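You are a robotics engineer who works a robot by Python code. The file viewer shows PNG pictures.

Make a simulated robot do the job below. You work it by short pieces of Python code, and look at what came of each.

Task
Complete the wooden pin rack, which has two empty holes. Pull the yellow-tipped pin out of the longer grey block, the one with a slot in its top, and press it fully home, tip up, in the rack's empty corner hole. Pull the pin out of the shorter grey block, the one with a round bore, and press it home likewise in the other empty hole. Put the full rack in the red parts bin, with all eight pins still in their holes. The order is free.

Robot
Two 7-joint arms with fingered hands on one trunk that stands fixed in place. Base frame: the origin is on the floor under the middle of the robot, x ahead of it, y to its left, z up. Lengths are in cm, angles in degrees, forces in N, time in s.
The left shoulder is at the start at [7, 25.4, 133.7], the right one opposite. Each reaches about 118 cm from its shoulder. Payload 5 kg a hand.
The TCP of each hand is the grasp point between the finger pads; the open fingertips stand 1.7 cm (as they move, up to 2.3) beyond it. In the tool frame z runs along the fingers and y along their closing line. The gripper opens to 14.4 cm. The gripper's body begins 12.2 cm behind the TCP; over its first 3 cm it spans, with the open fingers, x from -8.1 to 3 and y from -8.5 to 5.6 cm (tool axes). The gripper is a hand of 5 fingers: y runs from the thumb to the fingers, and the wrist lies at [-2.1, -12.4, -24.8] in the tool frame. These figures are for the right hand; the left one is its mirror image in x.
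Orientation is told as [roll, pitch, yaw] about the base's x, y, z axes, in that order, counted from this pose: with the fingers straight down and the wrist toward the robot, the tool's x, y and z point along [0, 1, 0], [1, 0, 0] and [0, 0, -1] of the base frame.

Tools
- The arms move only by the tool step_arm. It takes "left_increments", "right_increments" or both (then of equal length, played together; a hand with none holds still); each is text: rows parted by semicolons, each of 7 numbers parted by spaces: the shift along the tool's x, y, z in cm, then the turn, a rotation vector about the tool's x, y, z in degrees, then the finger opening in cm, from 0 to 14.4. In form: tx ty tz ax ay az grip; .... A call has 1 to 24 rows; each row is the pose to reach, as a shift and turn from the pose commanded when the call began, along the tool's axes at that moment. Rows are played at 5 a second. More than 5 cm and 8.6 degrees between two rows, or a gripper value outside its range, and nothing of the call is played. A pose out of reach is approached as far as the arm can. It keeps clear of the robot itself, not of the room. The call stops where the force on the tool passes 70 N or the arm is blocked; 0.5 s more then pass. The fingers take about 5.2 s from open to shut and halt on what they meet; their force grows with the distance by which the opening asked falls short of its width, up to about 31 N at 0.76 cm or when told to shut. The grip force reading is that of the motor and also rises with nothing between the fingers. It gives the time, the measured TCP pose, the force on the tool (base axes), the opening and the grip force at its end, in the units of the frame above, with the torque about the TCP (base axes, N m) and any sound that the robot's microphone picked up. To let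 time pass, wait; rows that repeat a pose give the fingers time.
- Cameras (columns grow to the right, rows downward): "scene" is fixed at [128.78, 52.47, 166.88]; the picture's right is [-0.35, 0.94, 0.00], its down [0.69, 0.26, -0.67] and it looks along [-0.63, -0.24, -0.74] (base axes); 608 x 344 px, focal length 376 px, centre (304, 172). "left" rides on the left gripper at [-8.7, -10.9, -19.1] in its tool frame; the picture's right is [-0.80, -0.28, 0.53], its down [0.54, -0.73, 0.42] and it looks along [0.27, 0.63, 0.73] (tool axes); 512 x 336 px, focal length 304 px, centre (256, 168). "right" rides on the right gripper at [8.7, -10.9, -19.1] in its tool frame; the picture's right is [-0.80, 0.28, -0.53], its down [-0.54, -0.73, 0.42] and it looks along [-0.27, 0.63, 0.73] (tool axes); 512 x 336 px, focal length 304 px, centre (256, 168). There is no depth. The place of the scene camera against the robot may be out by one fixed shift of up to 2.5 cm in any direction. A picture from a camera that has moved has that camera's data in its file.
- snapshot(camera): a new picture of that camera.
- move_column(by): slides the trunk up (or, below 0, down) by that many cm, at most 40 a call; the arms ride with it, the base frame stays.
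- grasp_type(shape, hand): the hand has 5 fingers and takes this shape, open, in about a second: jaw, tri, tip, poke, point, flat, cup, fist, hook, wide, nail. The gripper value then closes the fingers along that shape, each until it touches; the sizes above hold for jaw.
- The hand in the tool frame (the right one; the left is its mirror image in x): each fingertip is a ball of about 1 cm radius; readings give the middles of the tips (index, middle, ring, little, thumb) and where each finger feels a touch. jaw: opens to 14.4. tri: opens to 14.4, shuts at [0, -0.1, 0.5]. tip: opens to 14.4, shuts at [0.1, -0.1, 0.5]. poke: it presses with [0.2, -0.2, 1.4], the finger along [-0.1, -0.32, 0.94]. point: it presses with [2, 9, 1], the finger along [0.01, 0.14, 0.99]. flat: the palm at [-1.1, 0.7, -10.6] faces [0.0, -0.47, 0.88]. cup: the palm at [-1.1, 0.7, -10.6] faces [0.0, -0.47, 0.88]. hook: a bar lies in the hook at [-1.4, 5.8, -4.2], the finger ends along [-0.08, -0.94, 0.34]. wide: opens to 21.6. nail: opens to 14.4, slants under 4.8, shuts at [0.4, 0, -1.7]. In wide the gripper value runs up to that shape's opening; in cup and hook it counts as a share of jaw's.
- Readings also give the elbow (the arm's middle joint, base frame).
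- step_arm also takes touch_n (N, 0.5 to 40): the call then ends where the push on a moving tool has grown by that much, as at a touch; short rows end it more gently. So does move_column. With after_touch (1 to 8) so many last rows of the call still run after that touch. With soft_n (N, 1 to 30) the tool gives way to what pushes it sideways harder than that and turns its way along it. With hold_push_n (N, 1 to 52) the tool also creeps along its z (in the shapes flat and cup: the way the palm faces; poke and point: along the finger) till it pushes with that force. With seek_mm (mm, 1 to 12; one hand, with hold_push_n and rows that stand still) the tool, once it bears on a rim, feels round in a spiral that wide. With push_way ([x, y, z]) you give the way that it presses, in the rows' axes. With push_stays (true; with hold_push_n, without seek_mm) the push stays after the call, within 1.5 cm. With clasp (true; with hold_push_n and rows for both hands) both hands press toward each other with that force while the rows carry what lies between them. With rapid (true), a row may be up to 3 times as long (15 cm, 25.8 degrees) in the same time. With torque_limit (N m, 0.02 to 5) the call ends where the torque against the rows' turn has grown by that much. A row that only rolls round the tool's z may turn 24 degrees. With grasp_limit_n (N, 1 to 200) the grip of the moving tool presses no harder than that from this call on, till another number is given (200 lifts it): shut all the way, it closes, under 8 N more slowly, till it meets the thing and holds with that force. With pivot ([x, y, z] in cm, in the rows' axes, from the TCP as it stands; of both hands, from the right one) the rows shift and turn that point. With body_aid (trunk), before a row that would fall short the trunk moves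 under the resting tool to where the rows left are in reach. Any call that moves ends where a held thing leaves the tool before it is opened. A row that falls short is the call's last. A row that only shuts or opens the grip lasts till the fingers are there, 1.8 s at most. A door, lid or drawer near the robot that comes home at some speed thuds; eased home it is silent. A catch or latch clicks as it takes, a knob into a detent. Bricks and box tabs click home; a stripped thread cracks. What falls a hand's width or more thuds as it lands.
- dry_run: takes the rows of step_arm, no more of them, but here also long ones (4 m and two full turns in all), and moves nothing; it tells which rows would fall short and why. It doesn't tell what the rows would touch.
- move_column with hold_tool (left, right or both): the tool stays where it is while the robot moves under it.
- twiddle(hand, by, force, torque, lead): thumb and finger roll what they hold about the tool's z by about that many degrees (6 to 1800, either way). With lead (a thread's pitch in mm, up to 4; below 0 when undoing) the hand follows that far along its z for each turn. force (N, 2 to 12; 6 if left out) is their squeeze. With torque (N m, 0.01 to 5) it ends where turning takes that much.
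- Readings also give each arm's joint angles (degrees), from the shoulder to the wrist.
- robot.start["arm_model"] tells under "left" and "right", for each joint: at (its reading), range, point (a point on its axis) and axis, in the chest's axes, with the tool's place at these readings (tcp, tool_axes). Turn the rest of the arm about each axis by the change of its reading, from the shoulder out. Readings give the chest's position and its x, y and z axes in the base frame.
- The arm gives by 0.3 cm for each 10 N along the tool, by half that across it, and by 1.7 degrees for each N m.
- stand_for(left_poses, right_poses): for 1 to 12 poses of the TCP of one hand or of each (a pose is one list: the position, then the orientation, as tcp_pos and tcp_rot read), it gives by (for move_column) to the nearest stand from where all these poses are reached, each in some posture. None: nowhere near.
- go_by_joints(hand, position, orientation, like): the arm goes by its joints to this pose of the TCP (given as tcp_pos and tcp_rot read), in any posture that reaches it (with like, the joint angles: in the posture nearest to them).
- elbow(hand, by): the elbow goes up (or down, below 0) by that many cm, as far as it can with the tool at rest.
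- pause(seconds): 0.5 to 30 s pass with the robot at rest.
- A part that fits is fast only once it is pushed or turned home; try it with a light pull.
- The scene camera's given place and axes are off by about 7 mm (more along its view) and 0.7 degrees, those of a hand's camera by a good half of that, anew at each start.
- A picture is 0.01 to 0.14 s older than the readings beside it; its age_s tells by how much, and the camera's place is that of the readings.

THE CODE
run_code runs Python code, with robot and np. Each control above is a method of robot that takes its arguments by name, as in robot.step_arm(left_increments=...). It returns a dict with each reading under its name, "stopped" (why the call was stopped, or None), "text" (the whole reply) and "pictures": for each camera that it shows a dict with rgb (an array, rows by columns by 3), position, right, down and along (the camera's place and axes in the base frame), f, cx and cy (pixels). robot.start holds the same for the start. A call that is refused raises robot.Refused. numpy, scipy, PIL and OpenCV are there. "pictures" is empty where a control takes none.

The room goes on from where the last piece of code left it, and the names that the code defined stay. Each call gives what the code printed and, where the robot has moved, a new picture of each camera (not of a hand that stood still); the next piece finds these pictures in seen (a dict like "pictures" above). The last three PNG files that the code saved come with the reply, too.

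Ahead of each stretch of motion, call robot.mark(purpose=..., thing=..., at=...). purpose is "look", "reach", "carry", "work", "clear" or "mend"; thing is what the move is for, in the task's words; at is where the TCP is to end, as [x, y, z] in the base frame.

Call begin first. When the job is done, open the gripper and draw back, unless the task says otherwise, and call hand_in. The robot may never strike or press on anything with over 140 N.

Request:
begin()

```text
The code runs in /workdir/runs/start0.
time_s: 0.0
left_tcp_pos: [62.84, 59.91, 125.81]
left_tcp_rot: [0.0, 0.1, 0.1]
left_wrist_force: [-0.2, 0.5, 0.1]
left_ft_torque: [-0.04, 0.02, -0.03]
left_gripper_width: 14.35
left_gripper_force: 0.0
left_shape: jaw
left_fingertips: [[-0.85, 8.04, 0.51], [1.53, 8.21, 0.62], [3.85, 8.23, -0.01], [6.02, 8.05, -2.62], [-0.04, -8.32, 0.26]]
left_joint angles: [31.6, 70.7, 6.2, 107.9, 71.7, -96.0, 14.8]
left_elbow: [17.88, 69.88, 122.62]
right_tcp_pos: [69.27, -5.78, 124.99]
right_tcp_rot: [-0.1, 0.1, 0.0]
right_wrist_force: [-0.7, -0.2, 0.2]
right_ft_torque: [0.01, 0.0, 0.01]
right_gripper_width: 14.36
right_gripper_force: 0.1
right_shape: jaw
right_fingertips: [[0.98, 8.03, 0.48], [-1.51, 8.2, 0.59], [-3.83, 8.27, -0.02], [-6.12, 8.05, -2.65], [0.02, -8.32, 0.33]]
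right_joint angles: [74.7, 24.7, -49.4, 114.7, 48.7, -115.6, 62.8]
right_elbow: [49.98, -42.55, 124.32]
trunk travel left (down, up): [-43.4, 50.6]
chest position: [0.84, 0.28, 133.64]
chest axes: [[1.0, 0.0, -0.0051], [0.0, 1.0, -0.0022], [0.0051, 0.0022, 1.0]]
at 0 s; pictures: scene, right, left
```

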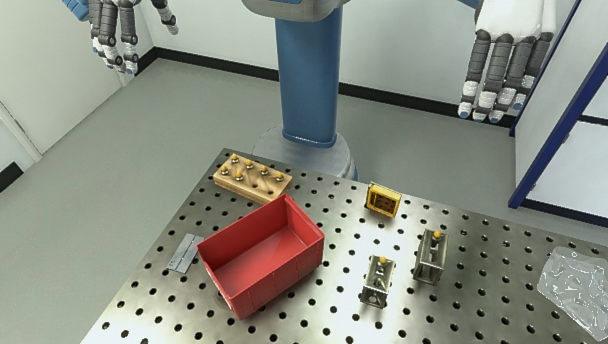

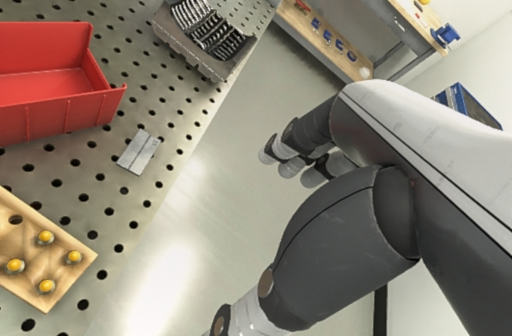

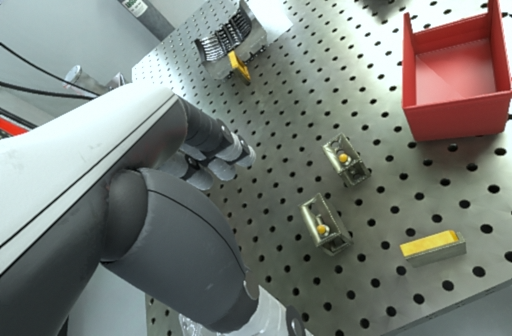

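```python
from PIL import Image
import cv2
s=robot.start
print(s.keys())
for k,p in s['pictures'].items():
    print(k,{a:b for a,b in p.items() if a!='rgb'})
print(s['arm_model'])
P0=s['pictures']
def crop(p,box,name,sc=6):
    im=Image.fromarray(np.asarray(p['rgb']).astype('uint8')).crop(box)
    im=im.resize((im.width*sc,im.height*sc),Image.BICUBIC); im.save(name)
crop(P0['scene'],(200,140,310,220),'a.png',10)
crop(P0['scene'],(345,215,465,320),'b.png',9)
crop(P0['left'],(280,120,400,270),'c.png',7)
```

```text
dict_keys(['stopped', 'text', 'time_s', 'left_tcp_pos', 'left_tcp_rot', 'left_wrist_force', 'left_ft_torque', 'left_gripper_width', 'left_gripper_force', 'left_shape', 'left_fingertips', 'left_joint angles', 'left_elbow', 'right_tcp_pos', 'right_tcp_rot', 'right_wrist_force', 'right_ft_torque', 'right_gripper_width', 'right_gripper_force', 'right_shape', 'right_fingertips', 'right_joint angles', 'right_elbow', 'trunk travel left (down, up)', 'chest position', 'chest axes', 'pictures', 'arm_model'])
scene {'position': array([128.78,  52.47, 166.88]), 'right': array([-0.3513,  0.9363,  0.    ]), 'down': array([ 0.6946,  0.2606, -0.6706]), 'along': array([-0.6278, -0.2356, -0.7419]), 'f': 375.6, 'cx': 304.0, 'cy': 172.0, 'age_s': 0.07}
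right {'position': array([ 58.48,   2.99, 144.23]), 'right': array([ 0.2854, -0.7954,  0.5348]), 'down': array([-0.7264, -0.5435, -0.4208]), 'along': array([ 0.6253, -0.2684, -0.7328]), 'f': 303.9, 'cx': 256.0, 'cy': 168.0, 'age_s': 0.08}
left {'position': array([ 52.  ,  51.17, 144.9 ]), 'right': array([-0.2843, -0.7964, -0.5337]), 'down': array([-0.7257,  0.5427, -0.423 ]), 'along': array([ 0.6265,  0.267 , -0.7322]), 'f': 303.9, 'cx': 256.0, 'cy': 168.0, 'age_s': 0.064}
{'left': {'at': [31.58, 70.73, 6.17, 107.87, 71.68, -95.98, 14.84], 'range': [[-66.0, 170.0], [-23.0, 147.0], [-147.0, 147.0], [2.0, 144.0], [-164.0, 164.0], [-115.0, 115.0], [-172.0, 172.0]], 'point': [[6.31, 16.87, 0.11], [6.31, 25.08, 0.13], [8.76, 38.34, -3.77], [17.25, 69.4, -10.74], [28.35, 69.04, -1.78], [48.88, 61.48, 17.82], [52.23, 61.5, 13.45]], 'axis': [[0.0, -1.0, -0.0022], [0.8492, -0.0012, 0.5281], [-0.1743, -0.9446, 0.2782], [0.5869, -0.3265, -0.7409], [-0.699, 0.2573, -0.6672], [-0.2032, -0.966, -0.1597], [-0.609, -0.003, 0.7932]], 'slides': [False, False, False, False, False, False, False], 'tcp': [61.54, 59.45, -6.9], 'tool_axes': [[0.0001, 1.0, 0.0038], [1.0, -0.0001, 0.009], [0.009, 0.0038, -1.0]]}, 'right': {'at': [74.71, 24.66, -49.38, 114.75, 48.75, -115.64, 62.78], 'range': [[-66.0, 170.0], [-23.0, 147.0], [-147.0, 147.0], [2.0, 144.0], [-164.0, 164.0], [-115.0, 115.0], [-172.0, 172.0]], 'point': [[6.31, -17.46, 0.04], [6.31, -25.67, 0.02], [18.64, -31.52, -3.29], [49.06, -42.75, -9.1], [53.44, -32.01, -0.79], [55.3, -8.52, 16.74], [58.65, -8.5, 12.38]], 'axis': [[0.0, -1.0, -0.0022], [-0.2588, 0.0021, -0.9659], [0.8778, -0.4167, -0.2361], [-0.066, -0.5935, 0.8021], [0.0633, 0.7998, 0.5969], [0.7052, -0.4591, 0.5403], [0.6092, 0.0025, -0.793]], 'slides': [False, False, False, False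, False, False, False], 'tcp': [67.96, -6.31, -7.96], 'tool_axes': [[0.0, 1.0, 0.0031], [1.0, 0.0, 0.0093], [0.0093, 0.0031, -1.0]]}}
at 0 s; pictures: a.png, b.png, c.png
```

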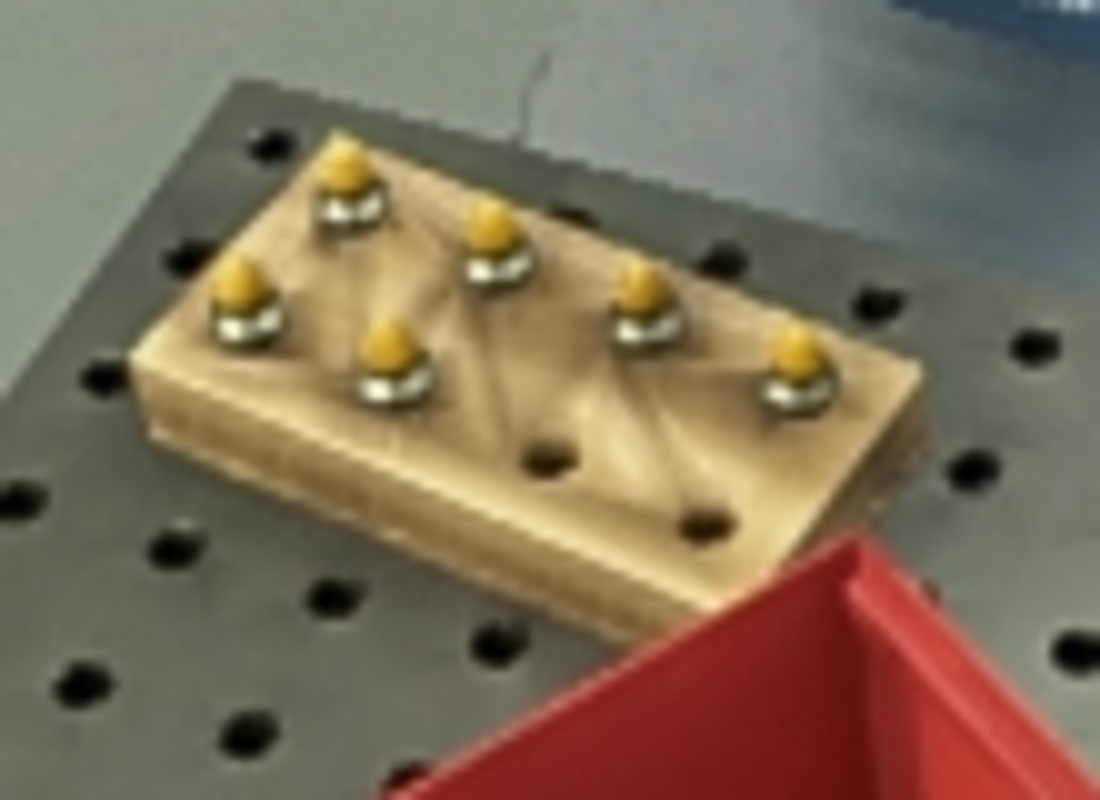

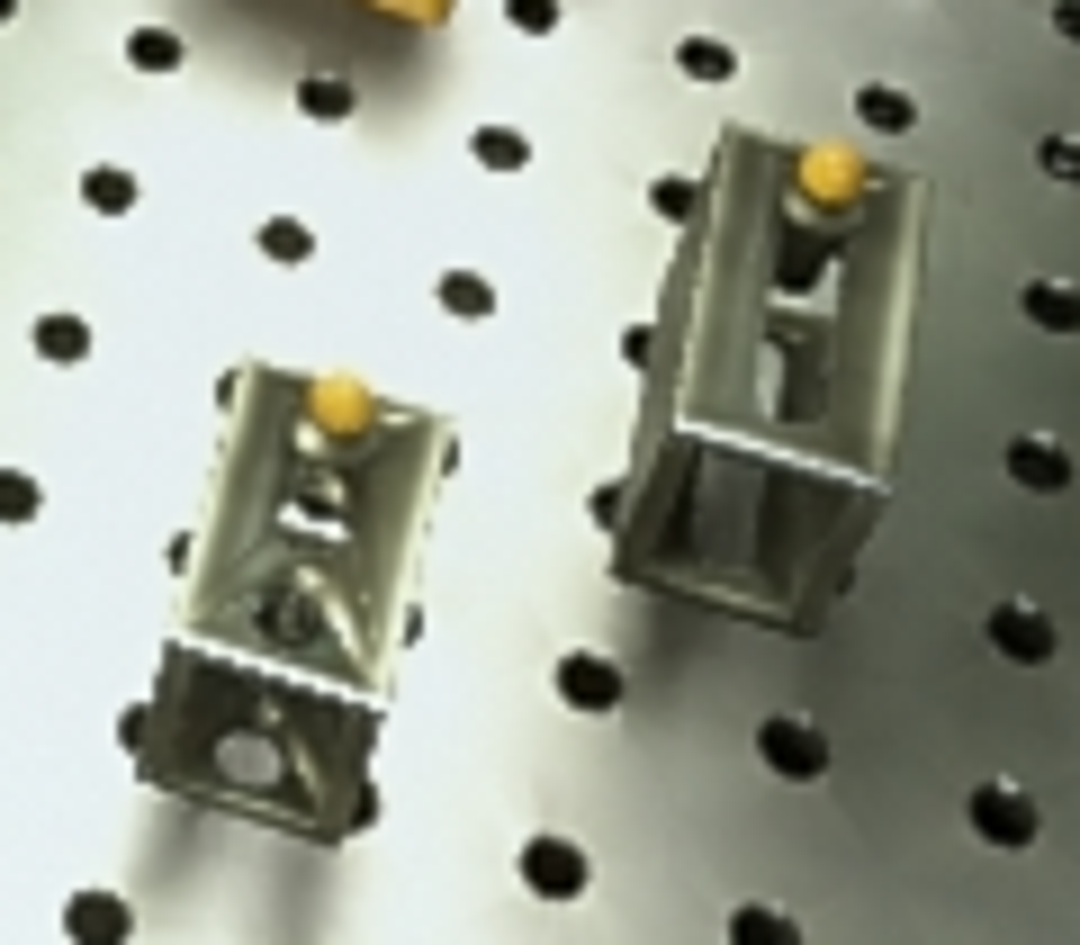

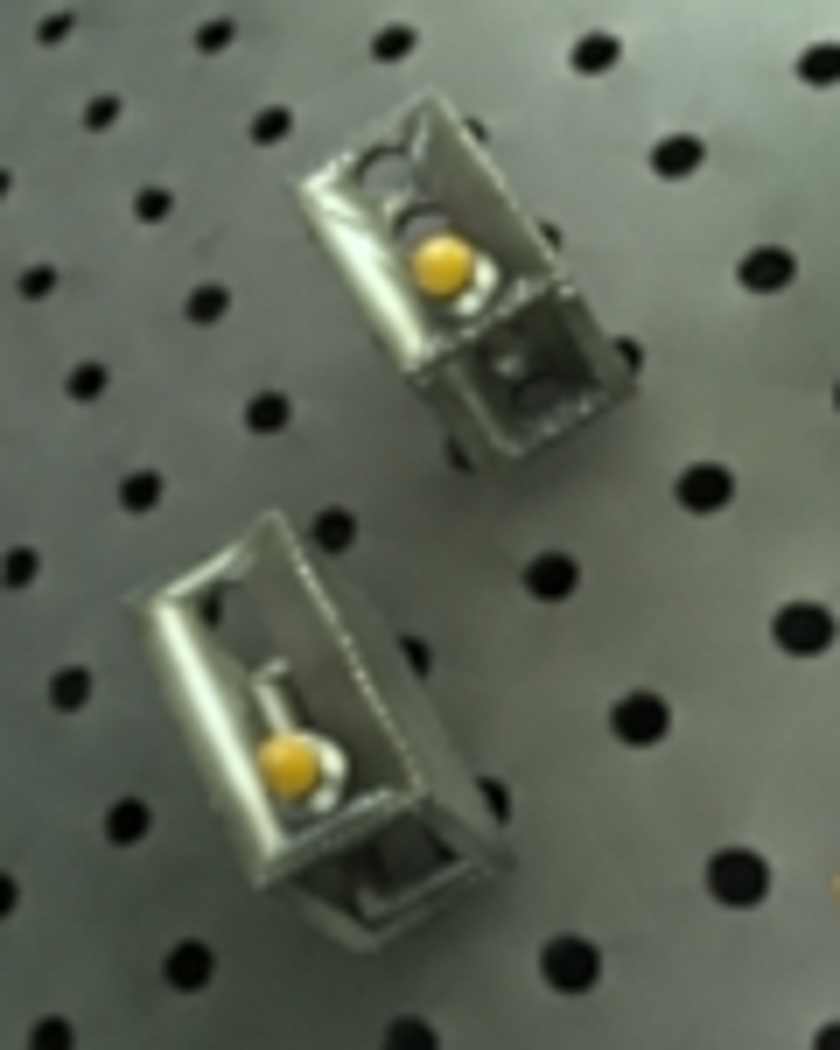

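```python
def snap(cam,n=4):
    L=[]
    for i in range(n):
        r=robot.snapshot(camera=cam); p=r['pictures'][cam]; L.append(np.asarray(p['rgb']).astype(float))
    p=dict(p); p['rgb']=np.mean(L,0); return p
S0={c:snap(c) for c in ['scene','left','right']}
crop(S0['scene'],(0,0,608,344),'a.png',3)
crop(S0['left'],(0,0,512,336),'b.png',3)
crop(S0['right'],(0,0,512,336),'c.png',3)
```

```text
at 0 s; pictures: a.png, b.png, c.png
```

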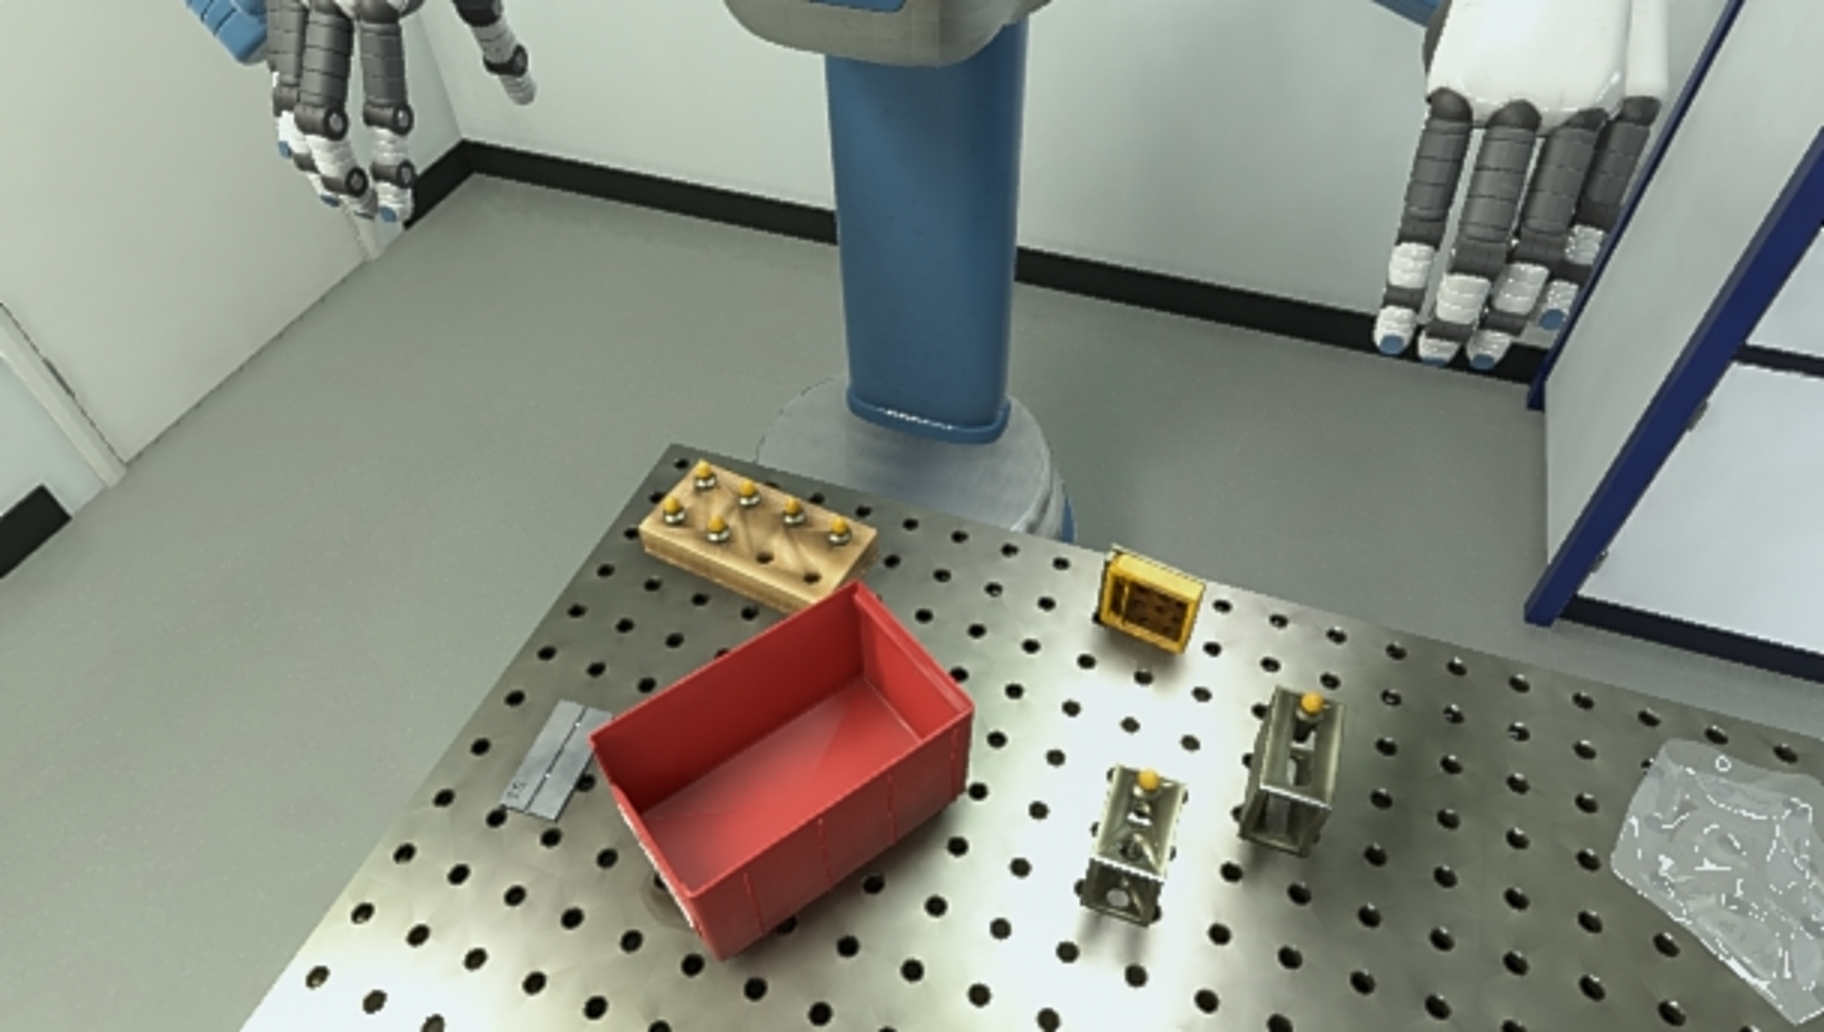

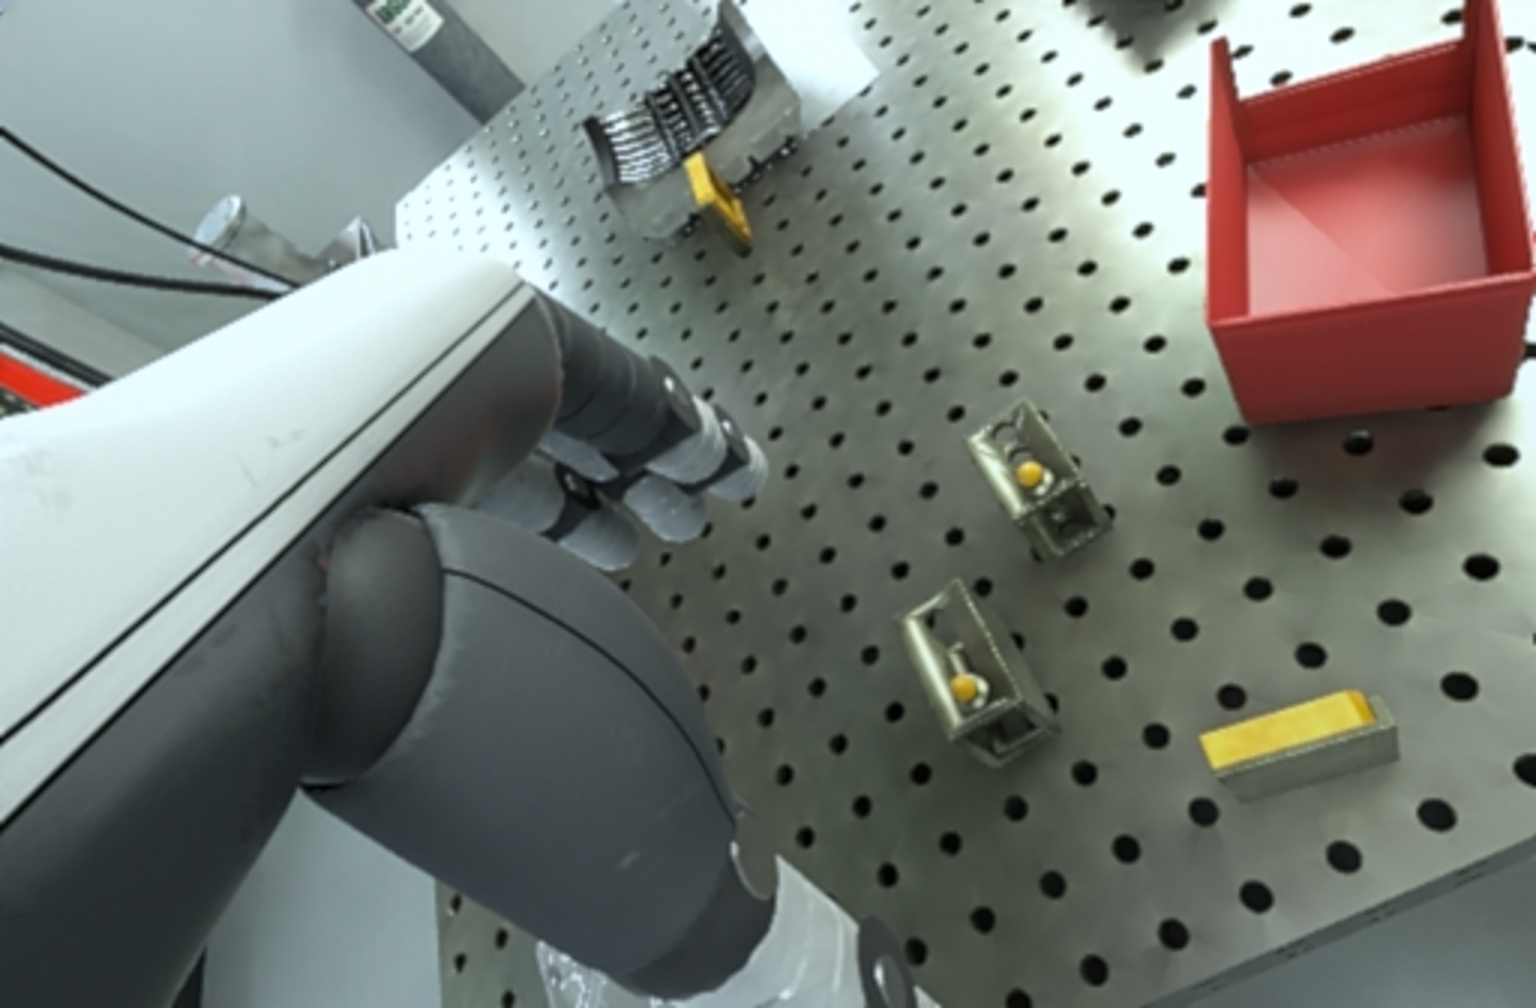

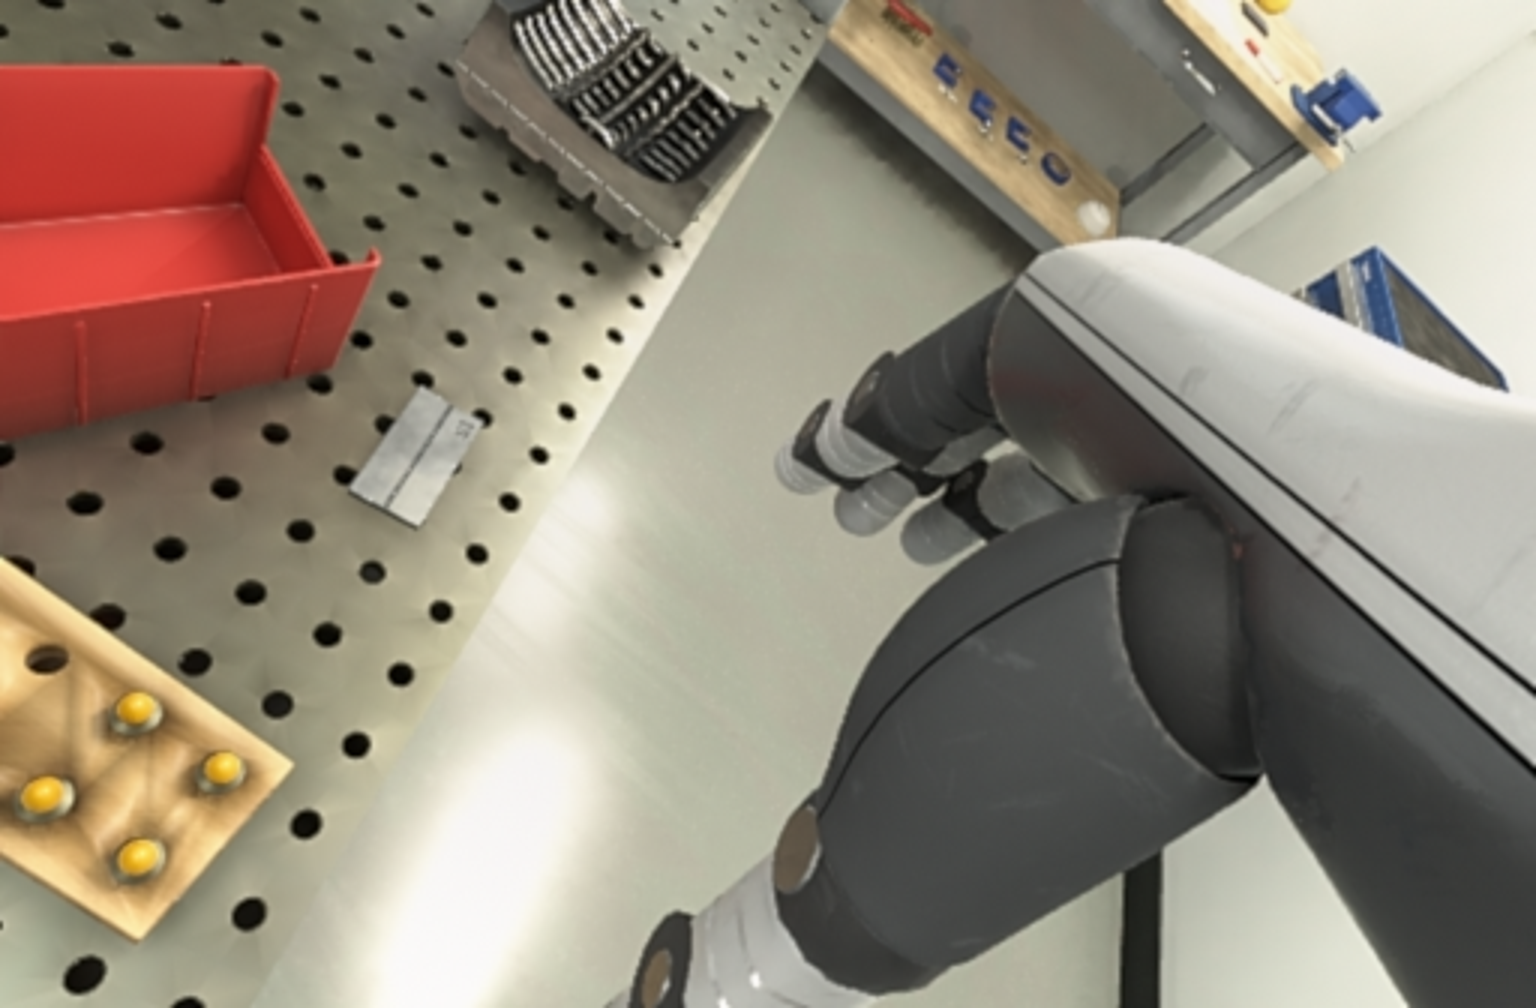

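```python
from scipy.spatial.transform import Rotation as Rot
from scipy.optimize import least_squares
np.set_printoptions(precision=2,suppress=True,linewidth=160)
def ray(p,u,v):
    d=np.array(p['along'])+np.array(p['right'])*(u-p['cx'])/p['f']+np.array(p['down'])*(v-p['cy'])/p['f']
    return np.array(p['position'],float),d/np.linalg.norm(d)
def proj(p,X):
    d=np.asarray(X,float)-p['position']
    z=d@p['along']
    return np.stack([p['cx']+p['f']*(d@p['right'])/z,p['cy']+p['f']*(d@p['down'])/z],-1)
def onz(p,u,v,z):
    o,d=ray(p,u,v); return o+d*(z-o[2])/d[2]
def tri(obs):
    A=np.zeros((3,3));b=np.zeros(3)
    for p,u,v in obs:
        o,d=ray(p,u,v);M=np.eye(3)-np.outer(d,d);A+=M;b+=M@o
    X=np.linalg.solve(A,b)
    return X,[proj(p,X)-[u,v] for p,u,v in obs]
sc,le,ri=S0['scene'],S0['left'],S0['right']
print('pin long',tri([(sc,1311/3,704/3),(le,964/3,689/3)]))
print('pin short',tri([(sc,1149/3,780/3),(le,1030/3,474/3)]))
print('rack pins',tri([(sc,703/3,470/3),(ri,140/3,857/3)]),tri([(sc,671/3,506/3),(ri,222/3,769/3)]),tri([(sc,716/3,524/3),(ri,135/3,708/3)]),tri([(sc,747/3,488/3),(ri,41/3,795/3)]))
print('hole',tri([(sc,764/3,557/3),(ri,46/3,658/3)]))
print('plate',tri([(sc,558/3,820/3),(ri,422/3,388/3)]),tri([(sc,561/3,700/3),(ri,417/3,526/3)]))
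print('bin',tri([(sc,972/3,705/3),(le,1210/3,325/3)]),tri([(sc,688/3,895/3),(le,1216/3,40/3),(ri,275/3,70/3)]))
def blobs(p,amin=6):
    g=cv2.cvtColor(p['rgb'].astype('uint8'),cv2.COLOR_RGB2GRAY).astype(np.float32)
    bg=cv2.morphologyEx(g,cv2.MORPH_CLOSE,cv2.getStructuringElement(cv2.MORPH_ELLIPSE,(41,41)))
    bg=cv2.medianBlur(g.astype('uint8'),41).astype(np.float32)
    m=(g<0.55*bg).astype('uint8')
    n,lab,st,ce=cv2.connectedComponentsWithStats(m)
    out=[]
    for i in range(1,n):
        x,y,w,h,a=st[i]
        if a<amin or a>900 or x==0 or y==0 or x+w>=g.shape[1] or y+h>=g.shape[0]: continue
        ys,xs=np.nonzero(lab==i)
        C=np.cov(np.stack([xs,ys]))+np.eye(2)/12
        ev=np.linalg.eigvalsh(C)
        fill=a/(4*np.pi*np.sqrt(ev[0]*ev[1]))
        if fill<0.86 or ev[1]/ev[0]>6: continue
        out.append((ce[i][0]+.5,ce[i][1]+.5,a))
    return np.array(out)
B0={k:blobs(p) for k,p in S0.items()}
print({k:len(b) for k,b in B0.items()})
```

```text
pin long (array([74.78, 63.36, 94.17]), [array([-4.53, -0.62]), array([-4.8,  2.5])])
pin short (array([85.16, 53.32, 94.1 ]), [array([-4.43, -1.34]), array([-4.41,  2.68])])
rack pins (array([64.66,  6.37, 89.07]), [array([-1.56,  0.26]), array([-3.8 ,  0.61])]) (array([69.72,  5.67, 88.85]), [array([-1.42,  0.17]), array([-2.96,  0.35])]) (array([70.44, 10.79, 89.04]), [array([-1.46,  0.27]), array([-3.24,  0.28])]) (array([65.34, 11.5 , 89.09]), [array([-1.31,  0.31]), array([-3.46,  0.44])])
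hole (array([71.13, 15.85, 87.15]), [array([-1.37,  0.33]), array([-3.21,  0.18])])
plate (array([99.49, 10.58, 84.15]), [array([-3.26,  0.14]), array([-3.55, -0.13])]) (array([89.66,  4.95, 84.24]), [array([-1.98,  0.05]), array([-2.5 ,  0.05])])
bin (array([85.26, 40.06, 96.96]), [array([-3.23, -1.59]), array([-4.04,  2.91])]) (array([105.14,  27.25,  96.75]), [array([-4.3 , -2.31]), array([-4.45,  2.25]), array([-1.59,  1.33])])
{'scene': 104, 'left': 105, 'right': 60}
at 0 s; pictures: none, as the robot has not moved
```

```python
im=np.full((1400,1500,3),255,np.uint8)
for k,col in zip(['scene','left','right'],[(255,0,0),(0,160,0),(0,0,255)]):
    for u,v,a in B0[k]:
        X=onz(S0[k],u,v,84)
        if 40<X[0]<180 and -20<X[1]<130:
            cv2.circle(im,(int((X[1]+20)*10),int((X[0]-40)*10)),4,col,-1)
for x in range(40,180,10): cv2.putText(im,str(x),(0,(x-40)*10+5),0,0.5,(0,0,0))
for y in range(-20,130,10): cv2.putText(im,str(y),((y+20)*10-8,15),0,0.5,(0,0,0))
Image.fromarray(im).save('a.png')
```

```text
at 0 s; pictures: a.png
```

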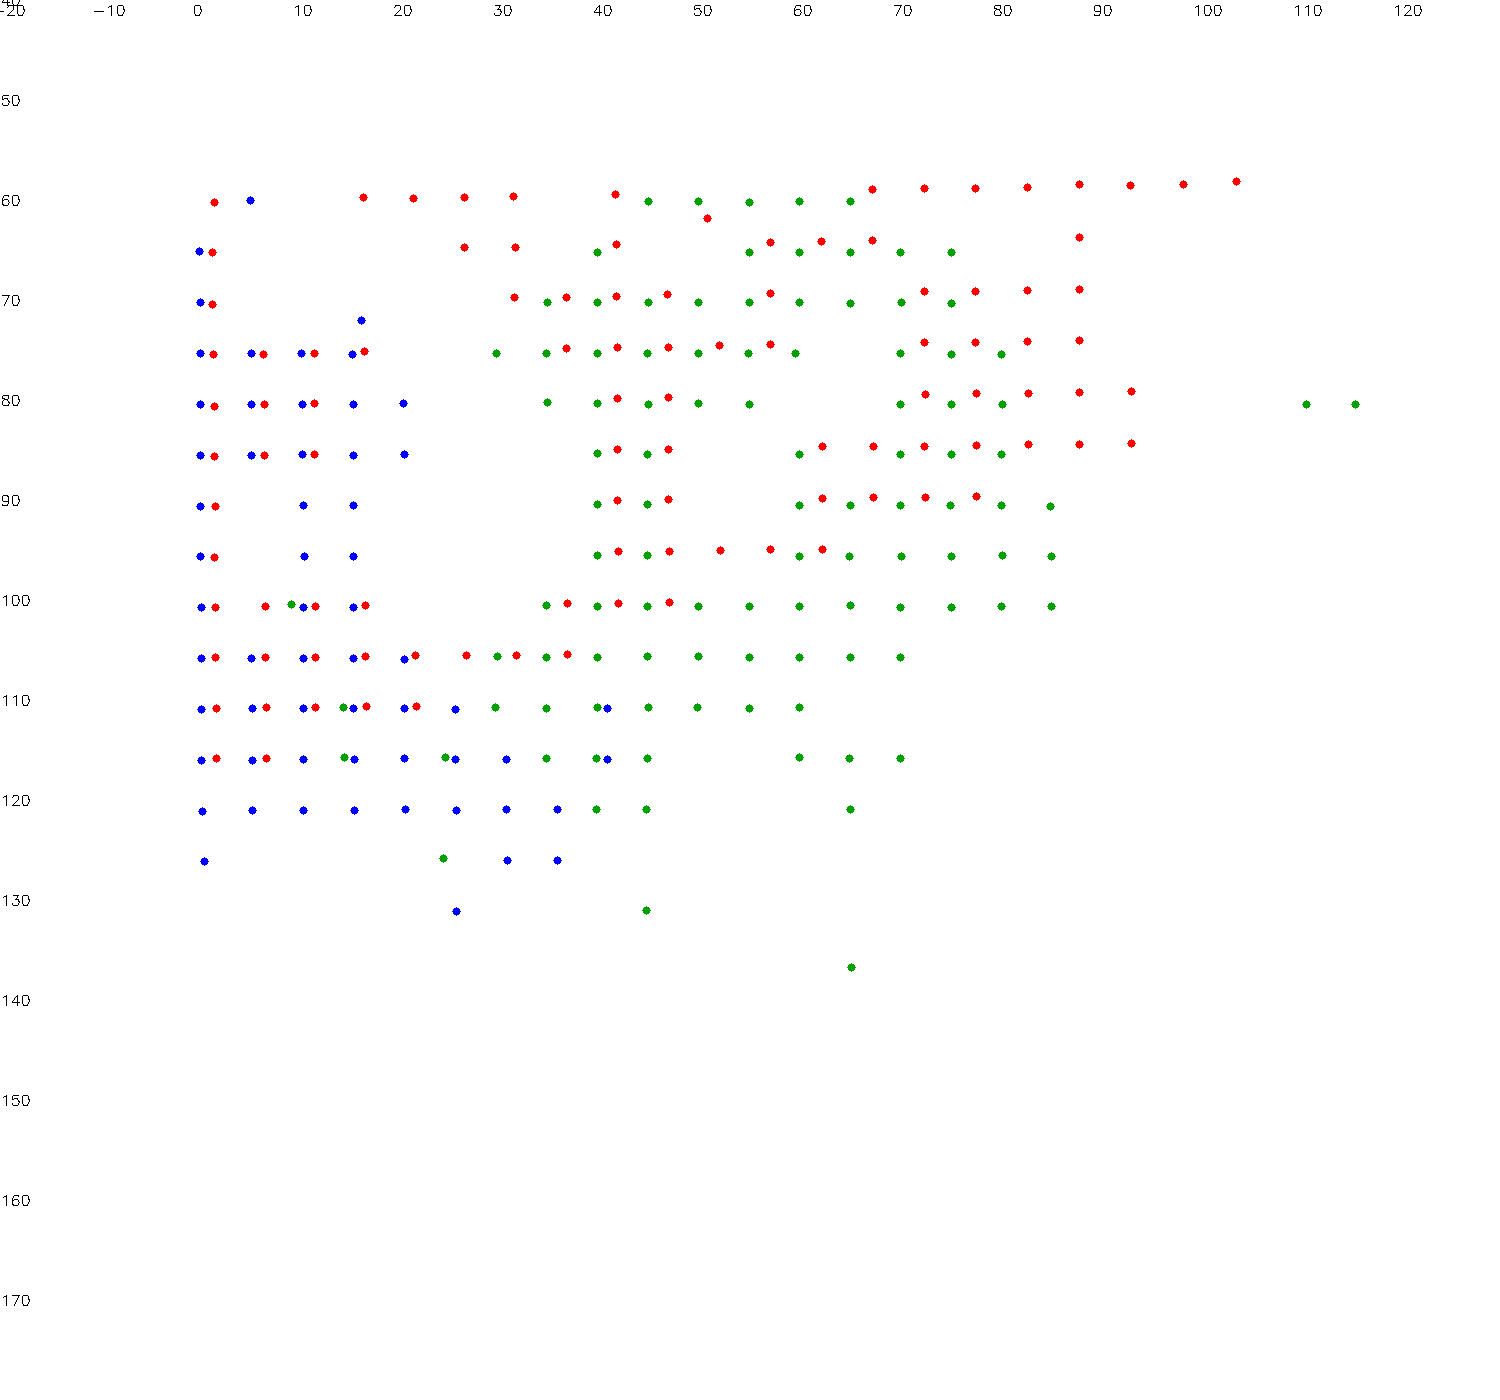

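```python
ZT=84.8
def adj(p,x):
    q=dict(p);R=Rot.from_rotvec(np.radians(x[3:6])).as_matrix()
    q['position']=np.array(p['position'])+x[:3]
    for k in ['right','down','along']: q[k]=R@np.array(p[k])
    return q
def gridfit(p,B=None,x0=None,verbose=True,thr=(1.5,0.7,0.35,0.2)):
    if B is None:B=blobs(p)
    x=np.zeros(6) if x0 is None else np.array(x0,float)
    for t in thr:
        q=adj(p,x)
        X=np.array([onz(q,u,v,ZT) for u,v,a in B])
        G=np.round(X/5)*5;G[:,2]=ZT
        ok=(np.linalg.norm(X-G,axis=1)<t)&(G[:,0]>57)&(G[:,1]>-2)&(G[:,0]<135)
        r=least_squares(lambda x:(proj(adj(p,x),G[ok])-B[ok,:2]).ravel(),x,loss='soft_l1',f_scale=0.3)
        x=r.x
    if verbose: print('n',ok.sum(),'dx',x,'rms',np.sqrt(np.mean(r.fun**2)))
    return adj(p,x),x
C0={};DX={}
for k,x0 in [('scene',[0.3,-1.6,0,0,0,0]),('left',None),('right',None)]:
    C0[k],DX[k]=gridfit(S0[k],B0[k],x0)
sc,le,ri=C0['scene'],C0['left'],C0['right']
print('pin long',tri([(sc,1311/3,704/3),(le,964/3,689/3)]))
print('pin short',tri([(sc,1149/3,780/3),(le,1030/3,474/3)]))
print('rack pins',tri([(sc,703/3,470/3),(ri,140/3,857/3)]),tri([(sc,671/3,506/3),(ri,222/3,769/3)]),tri([(sc,716/3,524/3),(ri,135/3,708/3)]),tri([(sc,747/3,488/3),(ri,41/3,795/3)]),sep='\n')
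print('hole',tri([(sc,764/3,557/3),(ri,46/3,658/3)]))
print('plate',tri([(sc,558/3,820/3),(ri,422/3,388/3)]),tri([(sc,561/3,700/3),(ri,417/3,526/3)]))
print('bin',tri([(sc,972/3,705/3),(le,1210/3,325/3)]),tri([(sc,688/3,895/3),(le,1216/3,40/3),(ri,275/3,70/3)]))
crop(ri,(0,180,110,325),'a.png',8)
crop(sc,(200,140,310,220),'b.png',12)
crop(sc,(345,215,465,320),'c.png',10)
```

```text
n 102 dx [-1.07 -0.69 -0.86 -1.03 -0.19 -0.23] rms 0.1465908638513418
n 102 dx [ 0.06  0.13  0.27 -0.04  0.16  0.07] rms 0.15165749775858894
n 58 dx [-0.13 -0.02 -0.21 -0.03 -0.05 -0.18] rms 0.19004316951707792
pin long (array([74.72, 62.45, 94.19]), [array([0.36, 0.07]), array([ 0.39, -0.22])])
pin short (array([85.05, 52.47, 94.29]), [array([0.08, 0.05]), array([ 0.11, -0.08])])
rack pins
(array([64.68,  5.85, 90.34]), [array([0.03, 0.01]), array([0.11, 0.01])])
(array([69.61,  5.14, 90.1 ]), [array([ 0.28, -0.02]), array([ 0.62, -0.05])])
(array([70.33, 10.14, 90.23]), [array([ 0.2 , -0.02]), array([ 0.48, -0.02])])
(array([65.35, 10.86, 90.29]), [array([ 0.23, -0.04]), array([ 0.65, -0.06])])
hole (array([71.03, 15.07, 88.33]), [array([ 0.29, -0.06]), array([ 0.71, -0.02])])
plate (array([98.82,  9.79, 85.38]), [array([-0.86,  0.06]), array([-0.92, -0.01])]) (array([89.15,  4.32, 85.54]), [array([0.25, 0.01]), array([0.34, 0.  ])])
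bin (array([85.2 , 39.34, 97.25]), [array([0.3 , 0.17]), array([ 0.4 , -0.33])]) (array([104.7 ,  26.72,  97.26]), [array([-0.31,  0.08]), array([-0.45, -0.73]), array([-0.77,  0.72])])
at 0 s; pictures: a.png, b.png, c.png
```

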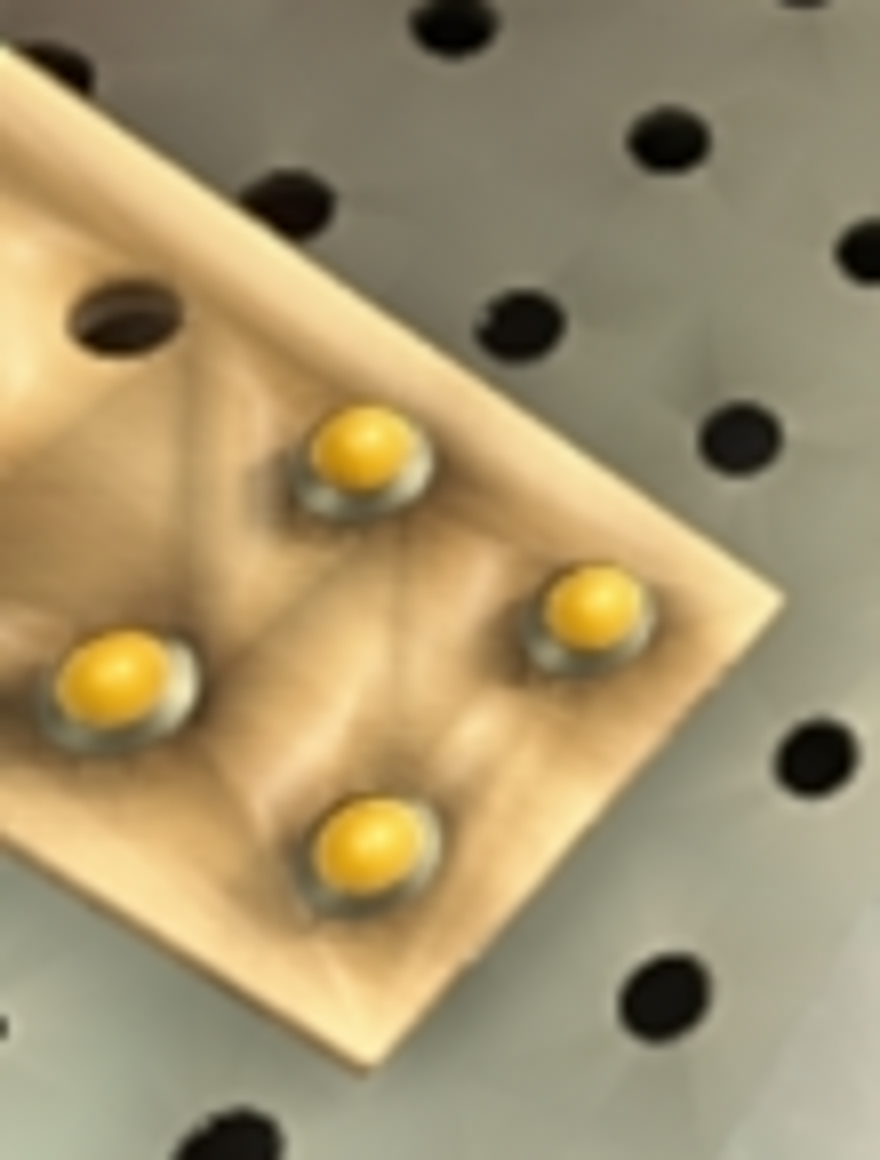

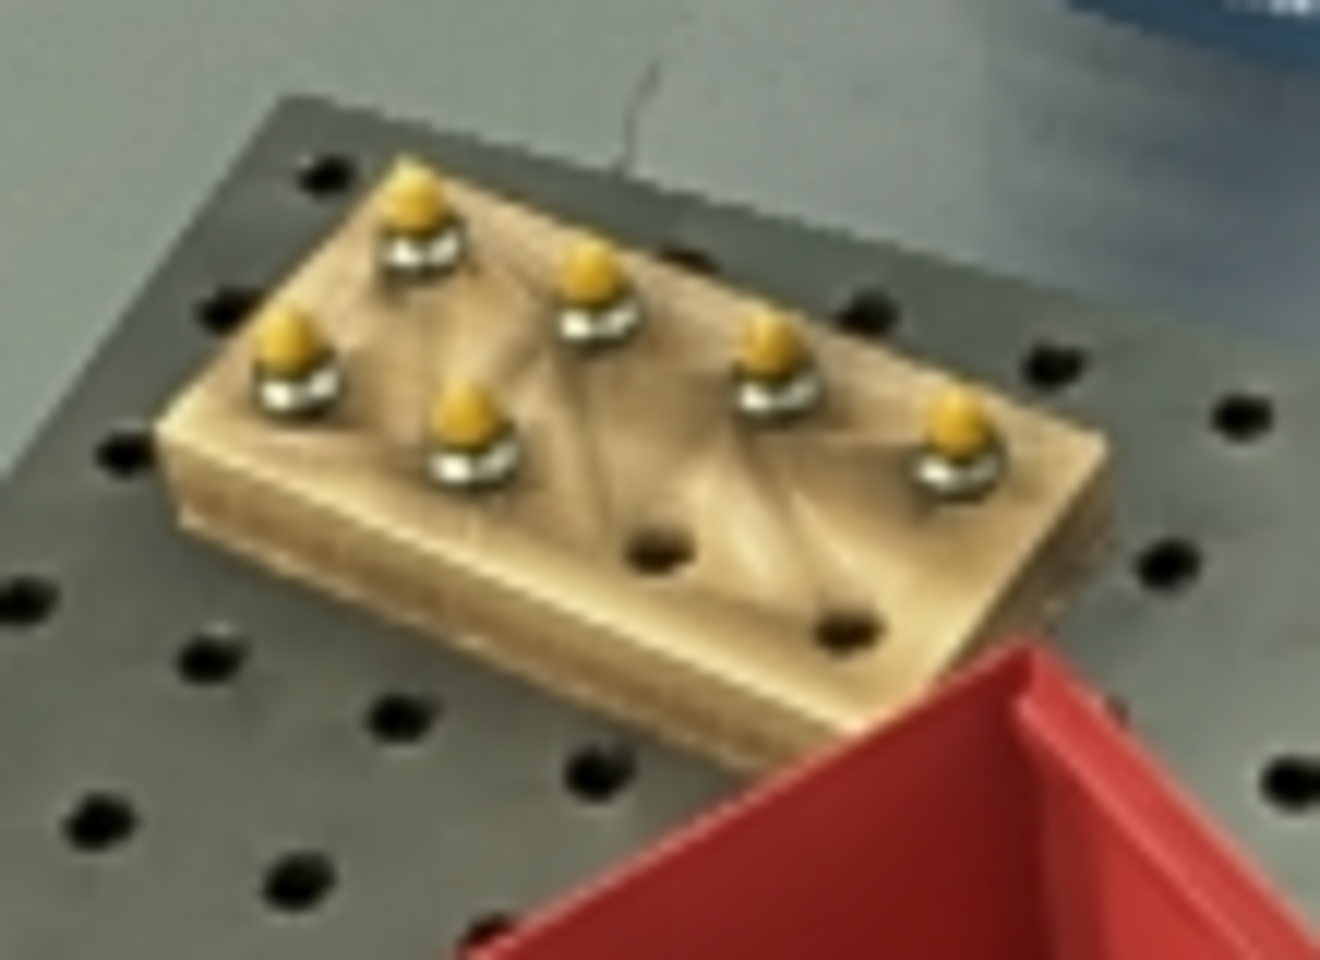

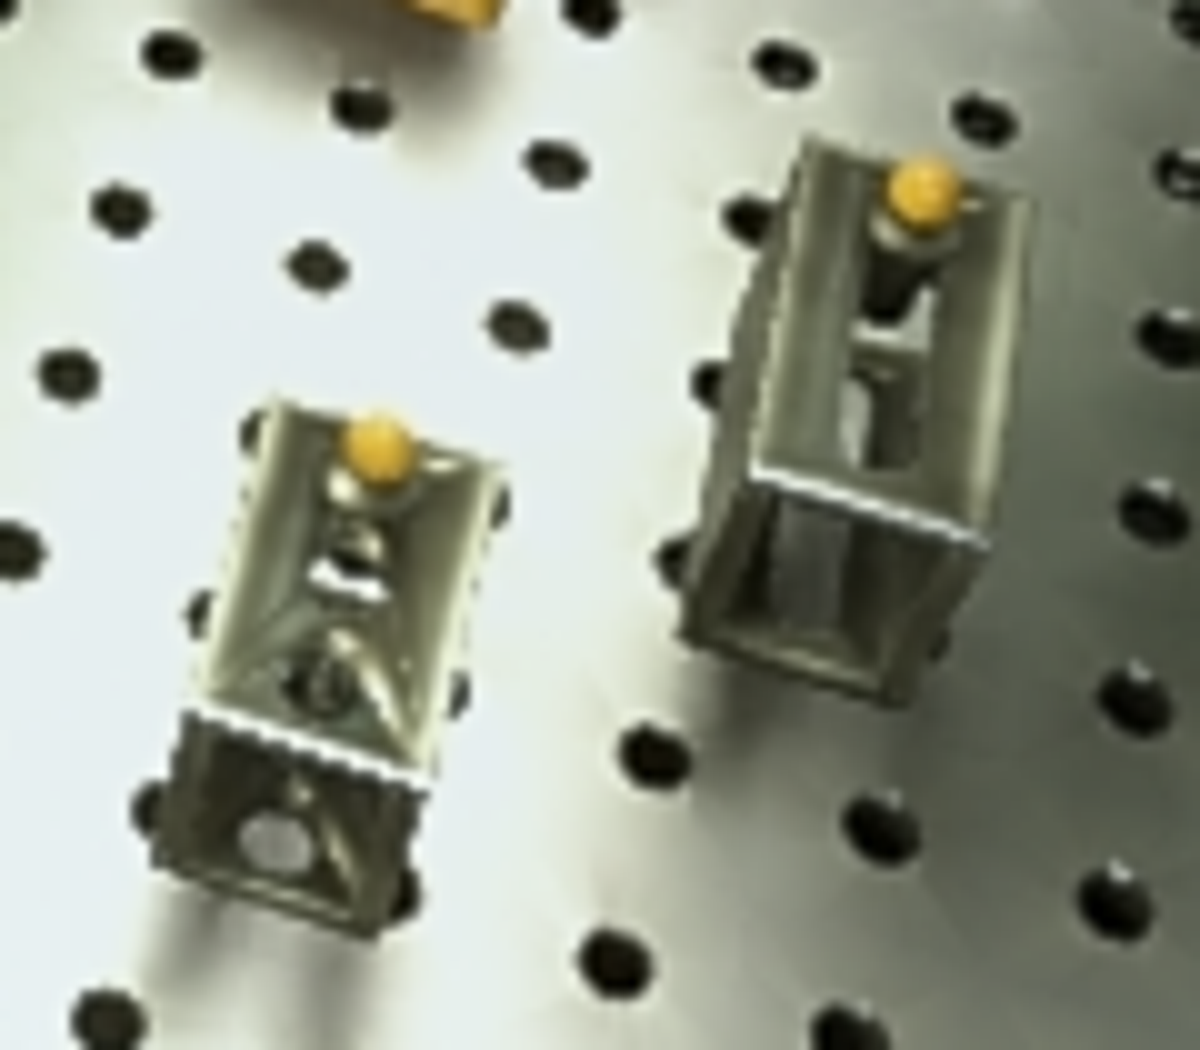

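```python
def pr(name,res): print(name,res[0],np.round(np.abs(res[1]).max(),2))
R_=lambda u,v:(ri,u/8,180+v/8)
Sa=lambda u,v:(sc,200+u/12,140+v/12)
Sb=lambda u,v:(sc,345+u/10,215+v/10)
Lb=lambda u,v:(le,280+u/7,120+v/7)
pr('rack c1',tri([R_(787,598),Sa(153,428)]))
pr('rack c2',tri([R_(368,1074),Sa(403,153)]))
pr('hole',tri([R_(126,319),Sa(659,552)]))
for n,uv in dict(c1=(153,428),c2=(403,153),c3=(1109,440),h3=(659,552),h4=(847,633)).items():
    print(n,onz(*Sa(*uv),88.3))
print('rack bottom c1',onz(*Sa(180,523),84.8))
for uv in [(417,203),(590,272),(770,345),(957,424),(291,343),(468,418)]: print('pin',onz(*Sa(*uv),90.2))
pr('long blk near-right',tri([Sb(806,135),Lb(424,798)]))
pr('long blk near-left',tri([Sb(1036,197),Lb(260,884)]))
pr('long blk far-right',tri([Sb(748,470),Lb(276,510)]))
pr('long blk far-left',tri([Sb(990,545),Lb(128,603)]))
pr('short blk near-right',tri([Sb(270,396),Lb(570,283)]))
pr('short blk near-left',tri([Sb(508,463),Lb(412,374)]))
pr('short blk far-right',tri([Sb(184,706),Lb(434,92)]))
pr('short blk far-left',tri([Sb(433,788),Lb(292,181)]))
S3=lambda u,v:(sc,u/3,v/3)
for uv in [(590,738),(857,582),(974,706),(688,897)]: print('bin top',onz(*S3(*uv),97.25))
for uv in [(722,960),(966,790)]: print('bin bot',onz(*S3(*uv),84.8))
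for uv in [(863,678)]: print('bin floor',onz(*S3(*uv),85.1))
L3=lambda u,v:(le,u/3,v/3)
for uv in [(1247,165),(1466,114)]: print('bin floor',onz(*L3(*uv),85.1))
for uv in [(1246,422),(1511,399)]: print('bin bot',onz(*L3(*uv),84.8))
pr('bin floor',tri([L3(1247,165),(ri,243/3,205/3)]))
pr('bin lip',tri([L3(1238,100),(ri,265/3,148/3)]))
pr('yellow thing',tri([S3(1205,587),L3(1200,738)]))
crop(le,(290,185,360,265),'a.png',14)
crop(le,(315,125,380,195),'b.png',14)
crop(sc,(218,160,252,186),'c.png',36)
```

```text
rack c1 [71.69  2.37 88.34] 0.08
rack c2 [61.75  3.76 88.48] 0.13
hole [71.01 15.06 88.14] 0.3
c1 [71.66  2.36 88.3 ]
c2 [61.61  3.63 88.3 ]
c3 [64.61 23.47 88.3 ]
h3 [71.15 15.11 88.3 ]
h4 [71.89 20.08 88.3 ]
rack bottom c1 [71.6   2.27 84.8 ]
pin [64.62  5.91 90.2 ]
pin [65.3  10.79 90.2 ]
pin [66.03 15.74 90.2 ]
pin [66.84 20.74 90.2 ]
pin [69.65  5.26 90.2 ]
pin [70.37 10.19 90.2 ]
long blk near-right [72.87 59.99 92.78] 0.38
long blk near-left [72.94 64.94 92.9 ] 0.39
long blk far-right [82.06 59.94 92.93] 0.12
long blk far-left [82.05 64.99 92.82] 0.26
short blk near-right [83.54 49.95 92.56] 0.17
short blk near-left [83.56 54.97 92.81] 0.7
short blk far-right [91.32 49.98 92.8 ] 0.19
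short blk far-left [91.38 54.97 92.89] 0.66
bin top [96.82 14.83 97.25]
bin top [77.48 27.23 97.25]
bin top [85.22 39.43 97.25]
bin top [104.78  26.82  97.25]
bin bot [103.98  26.84  84.8 ]
bin bot [85.2  39.05 84.8 ]
bin floor [78.24 27.39 85.1 ]
bin floor [104.27  26.57  85.1 ]
bin floor [96.88 15.4  85.1 ]
bin bot [85.5  38.96 84.8 ]
bin bot [77.72 27.32 84.8 ]
bin floor [103.94  26.71  85.42] 0.17
bin lip [104.39  26.18  91.33] 0.16
yellow thing [66.18 52.8  94.06] 0.97
at 0 s; pictures: a.png, b.png, c.png
```

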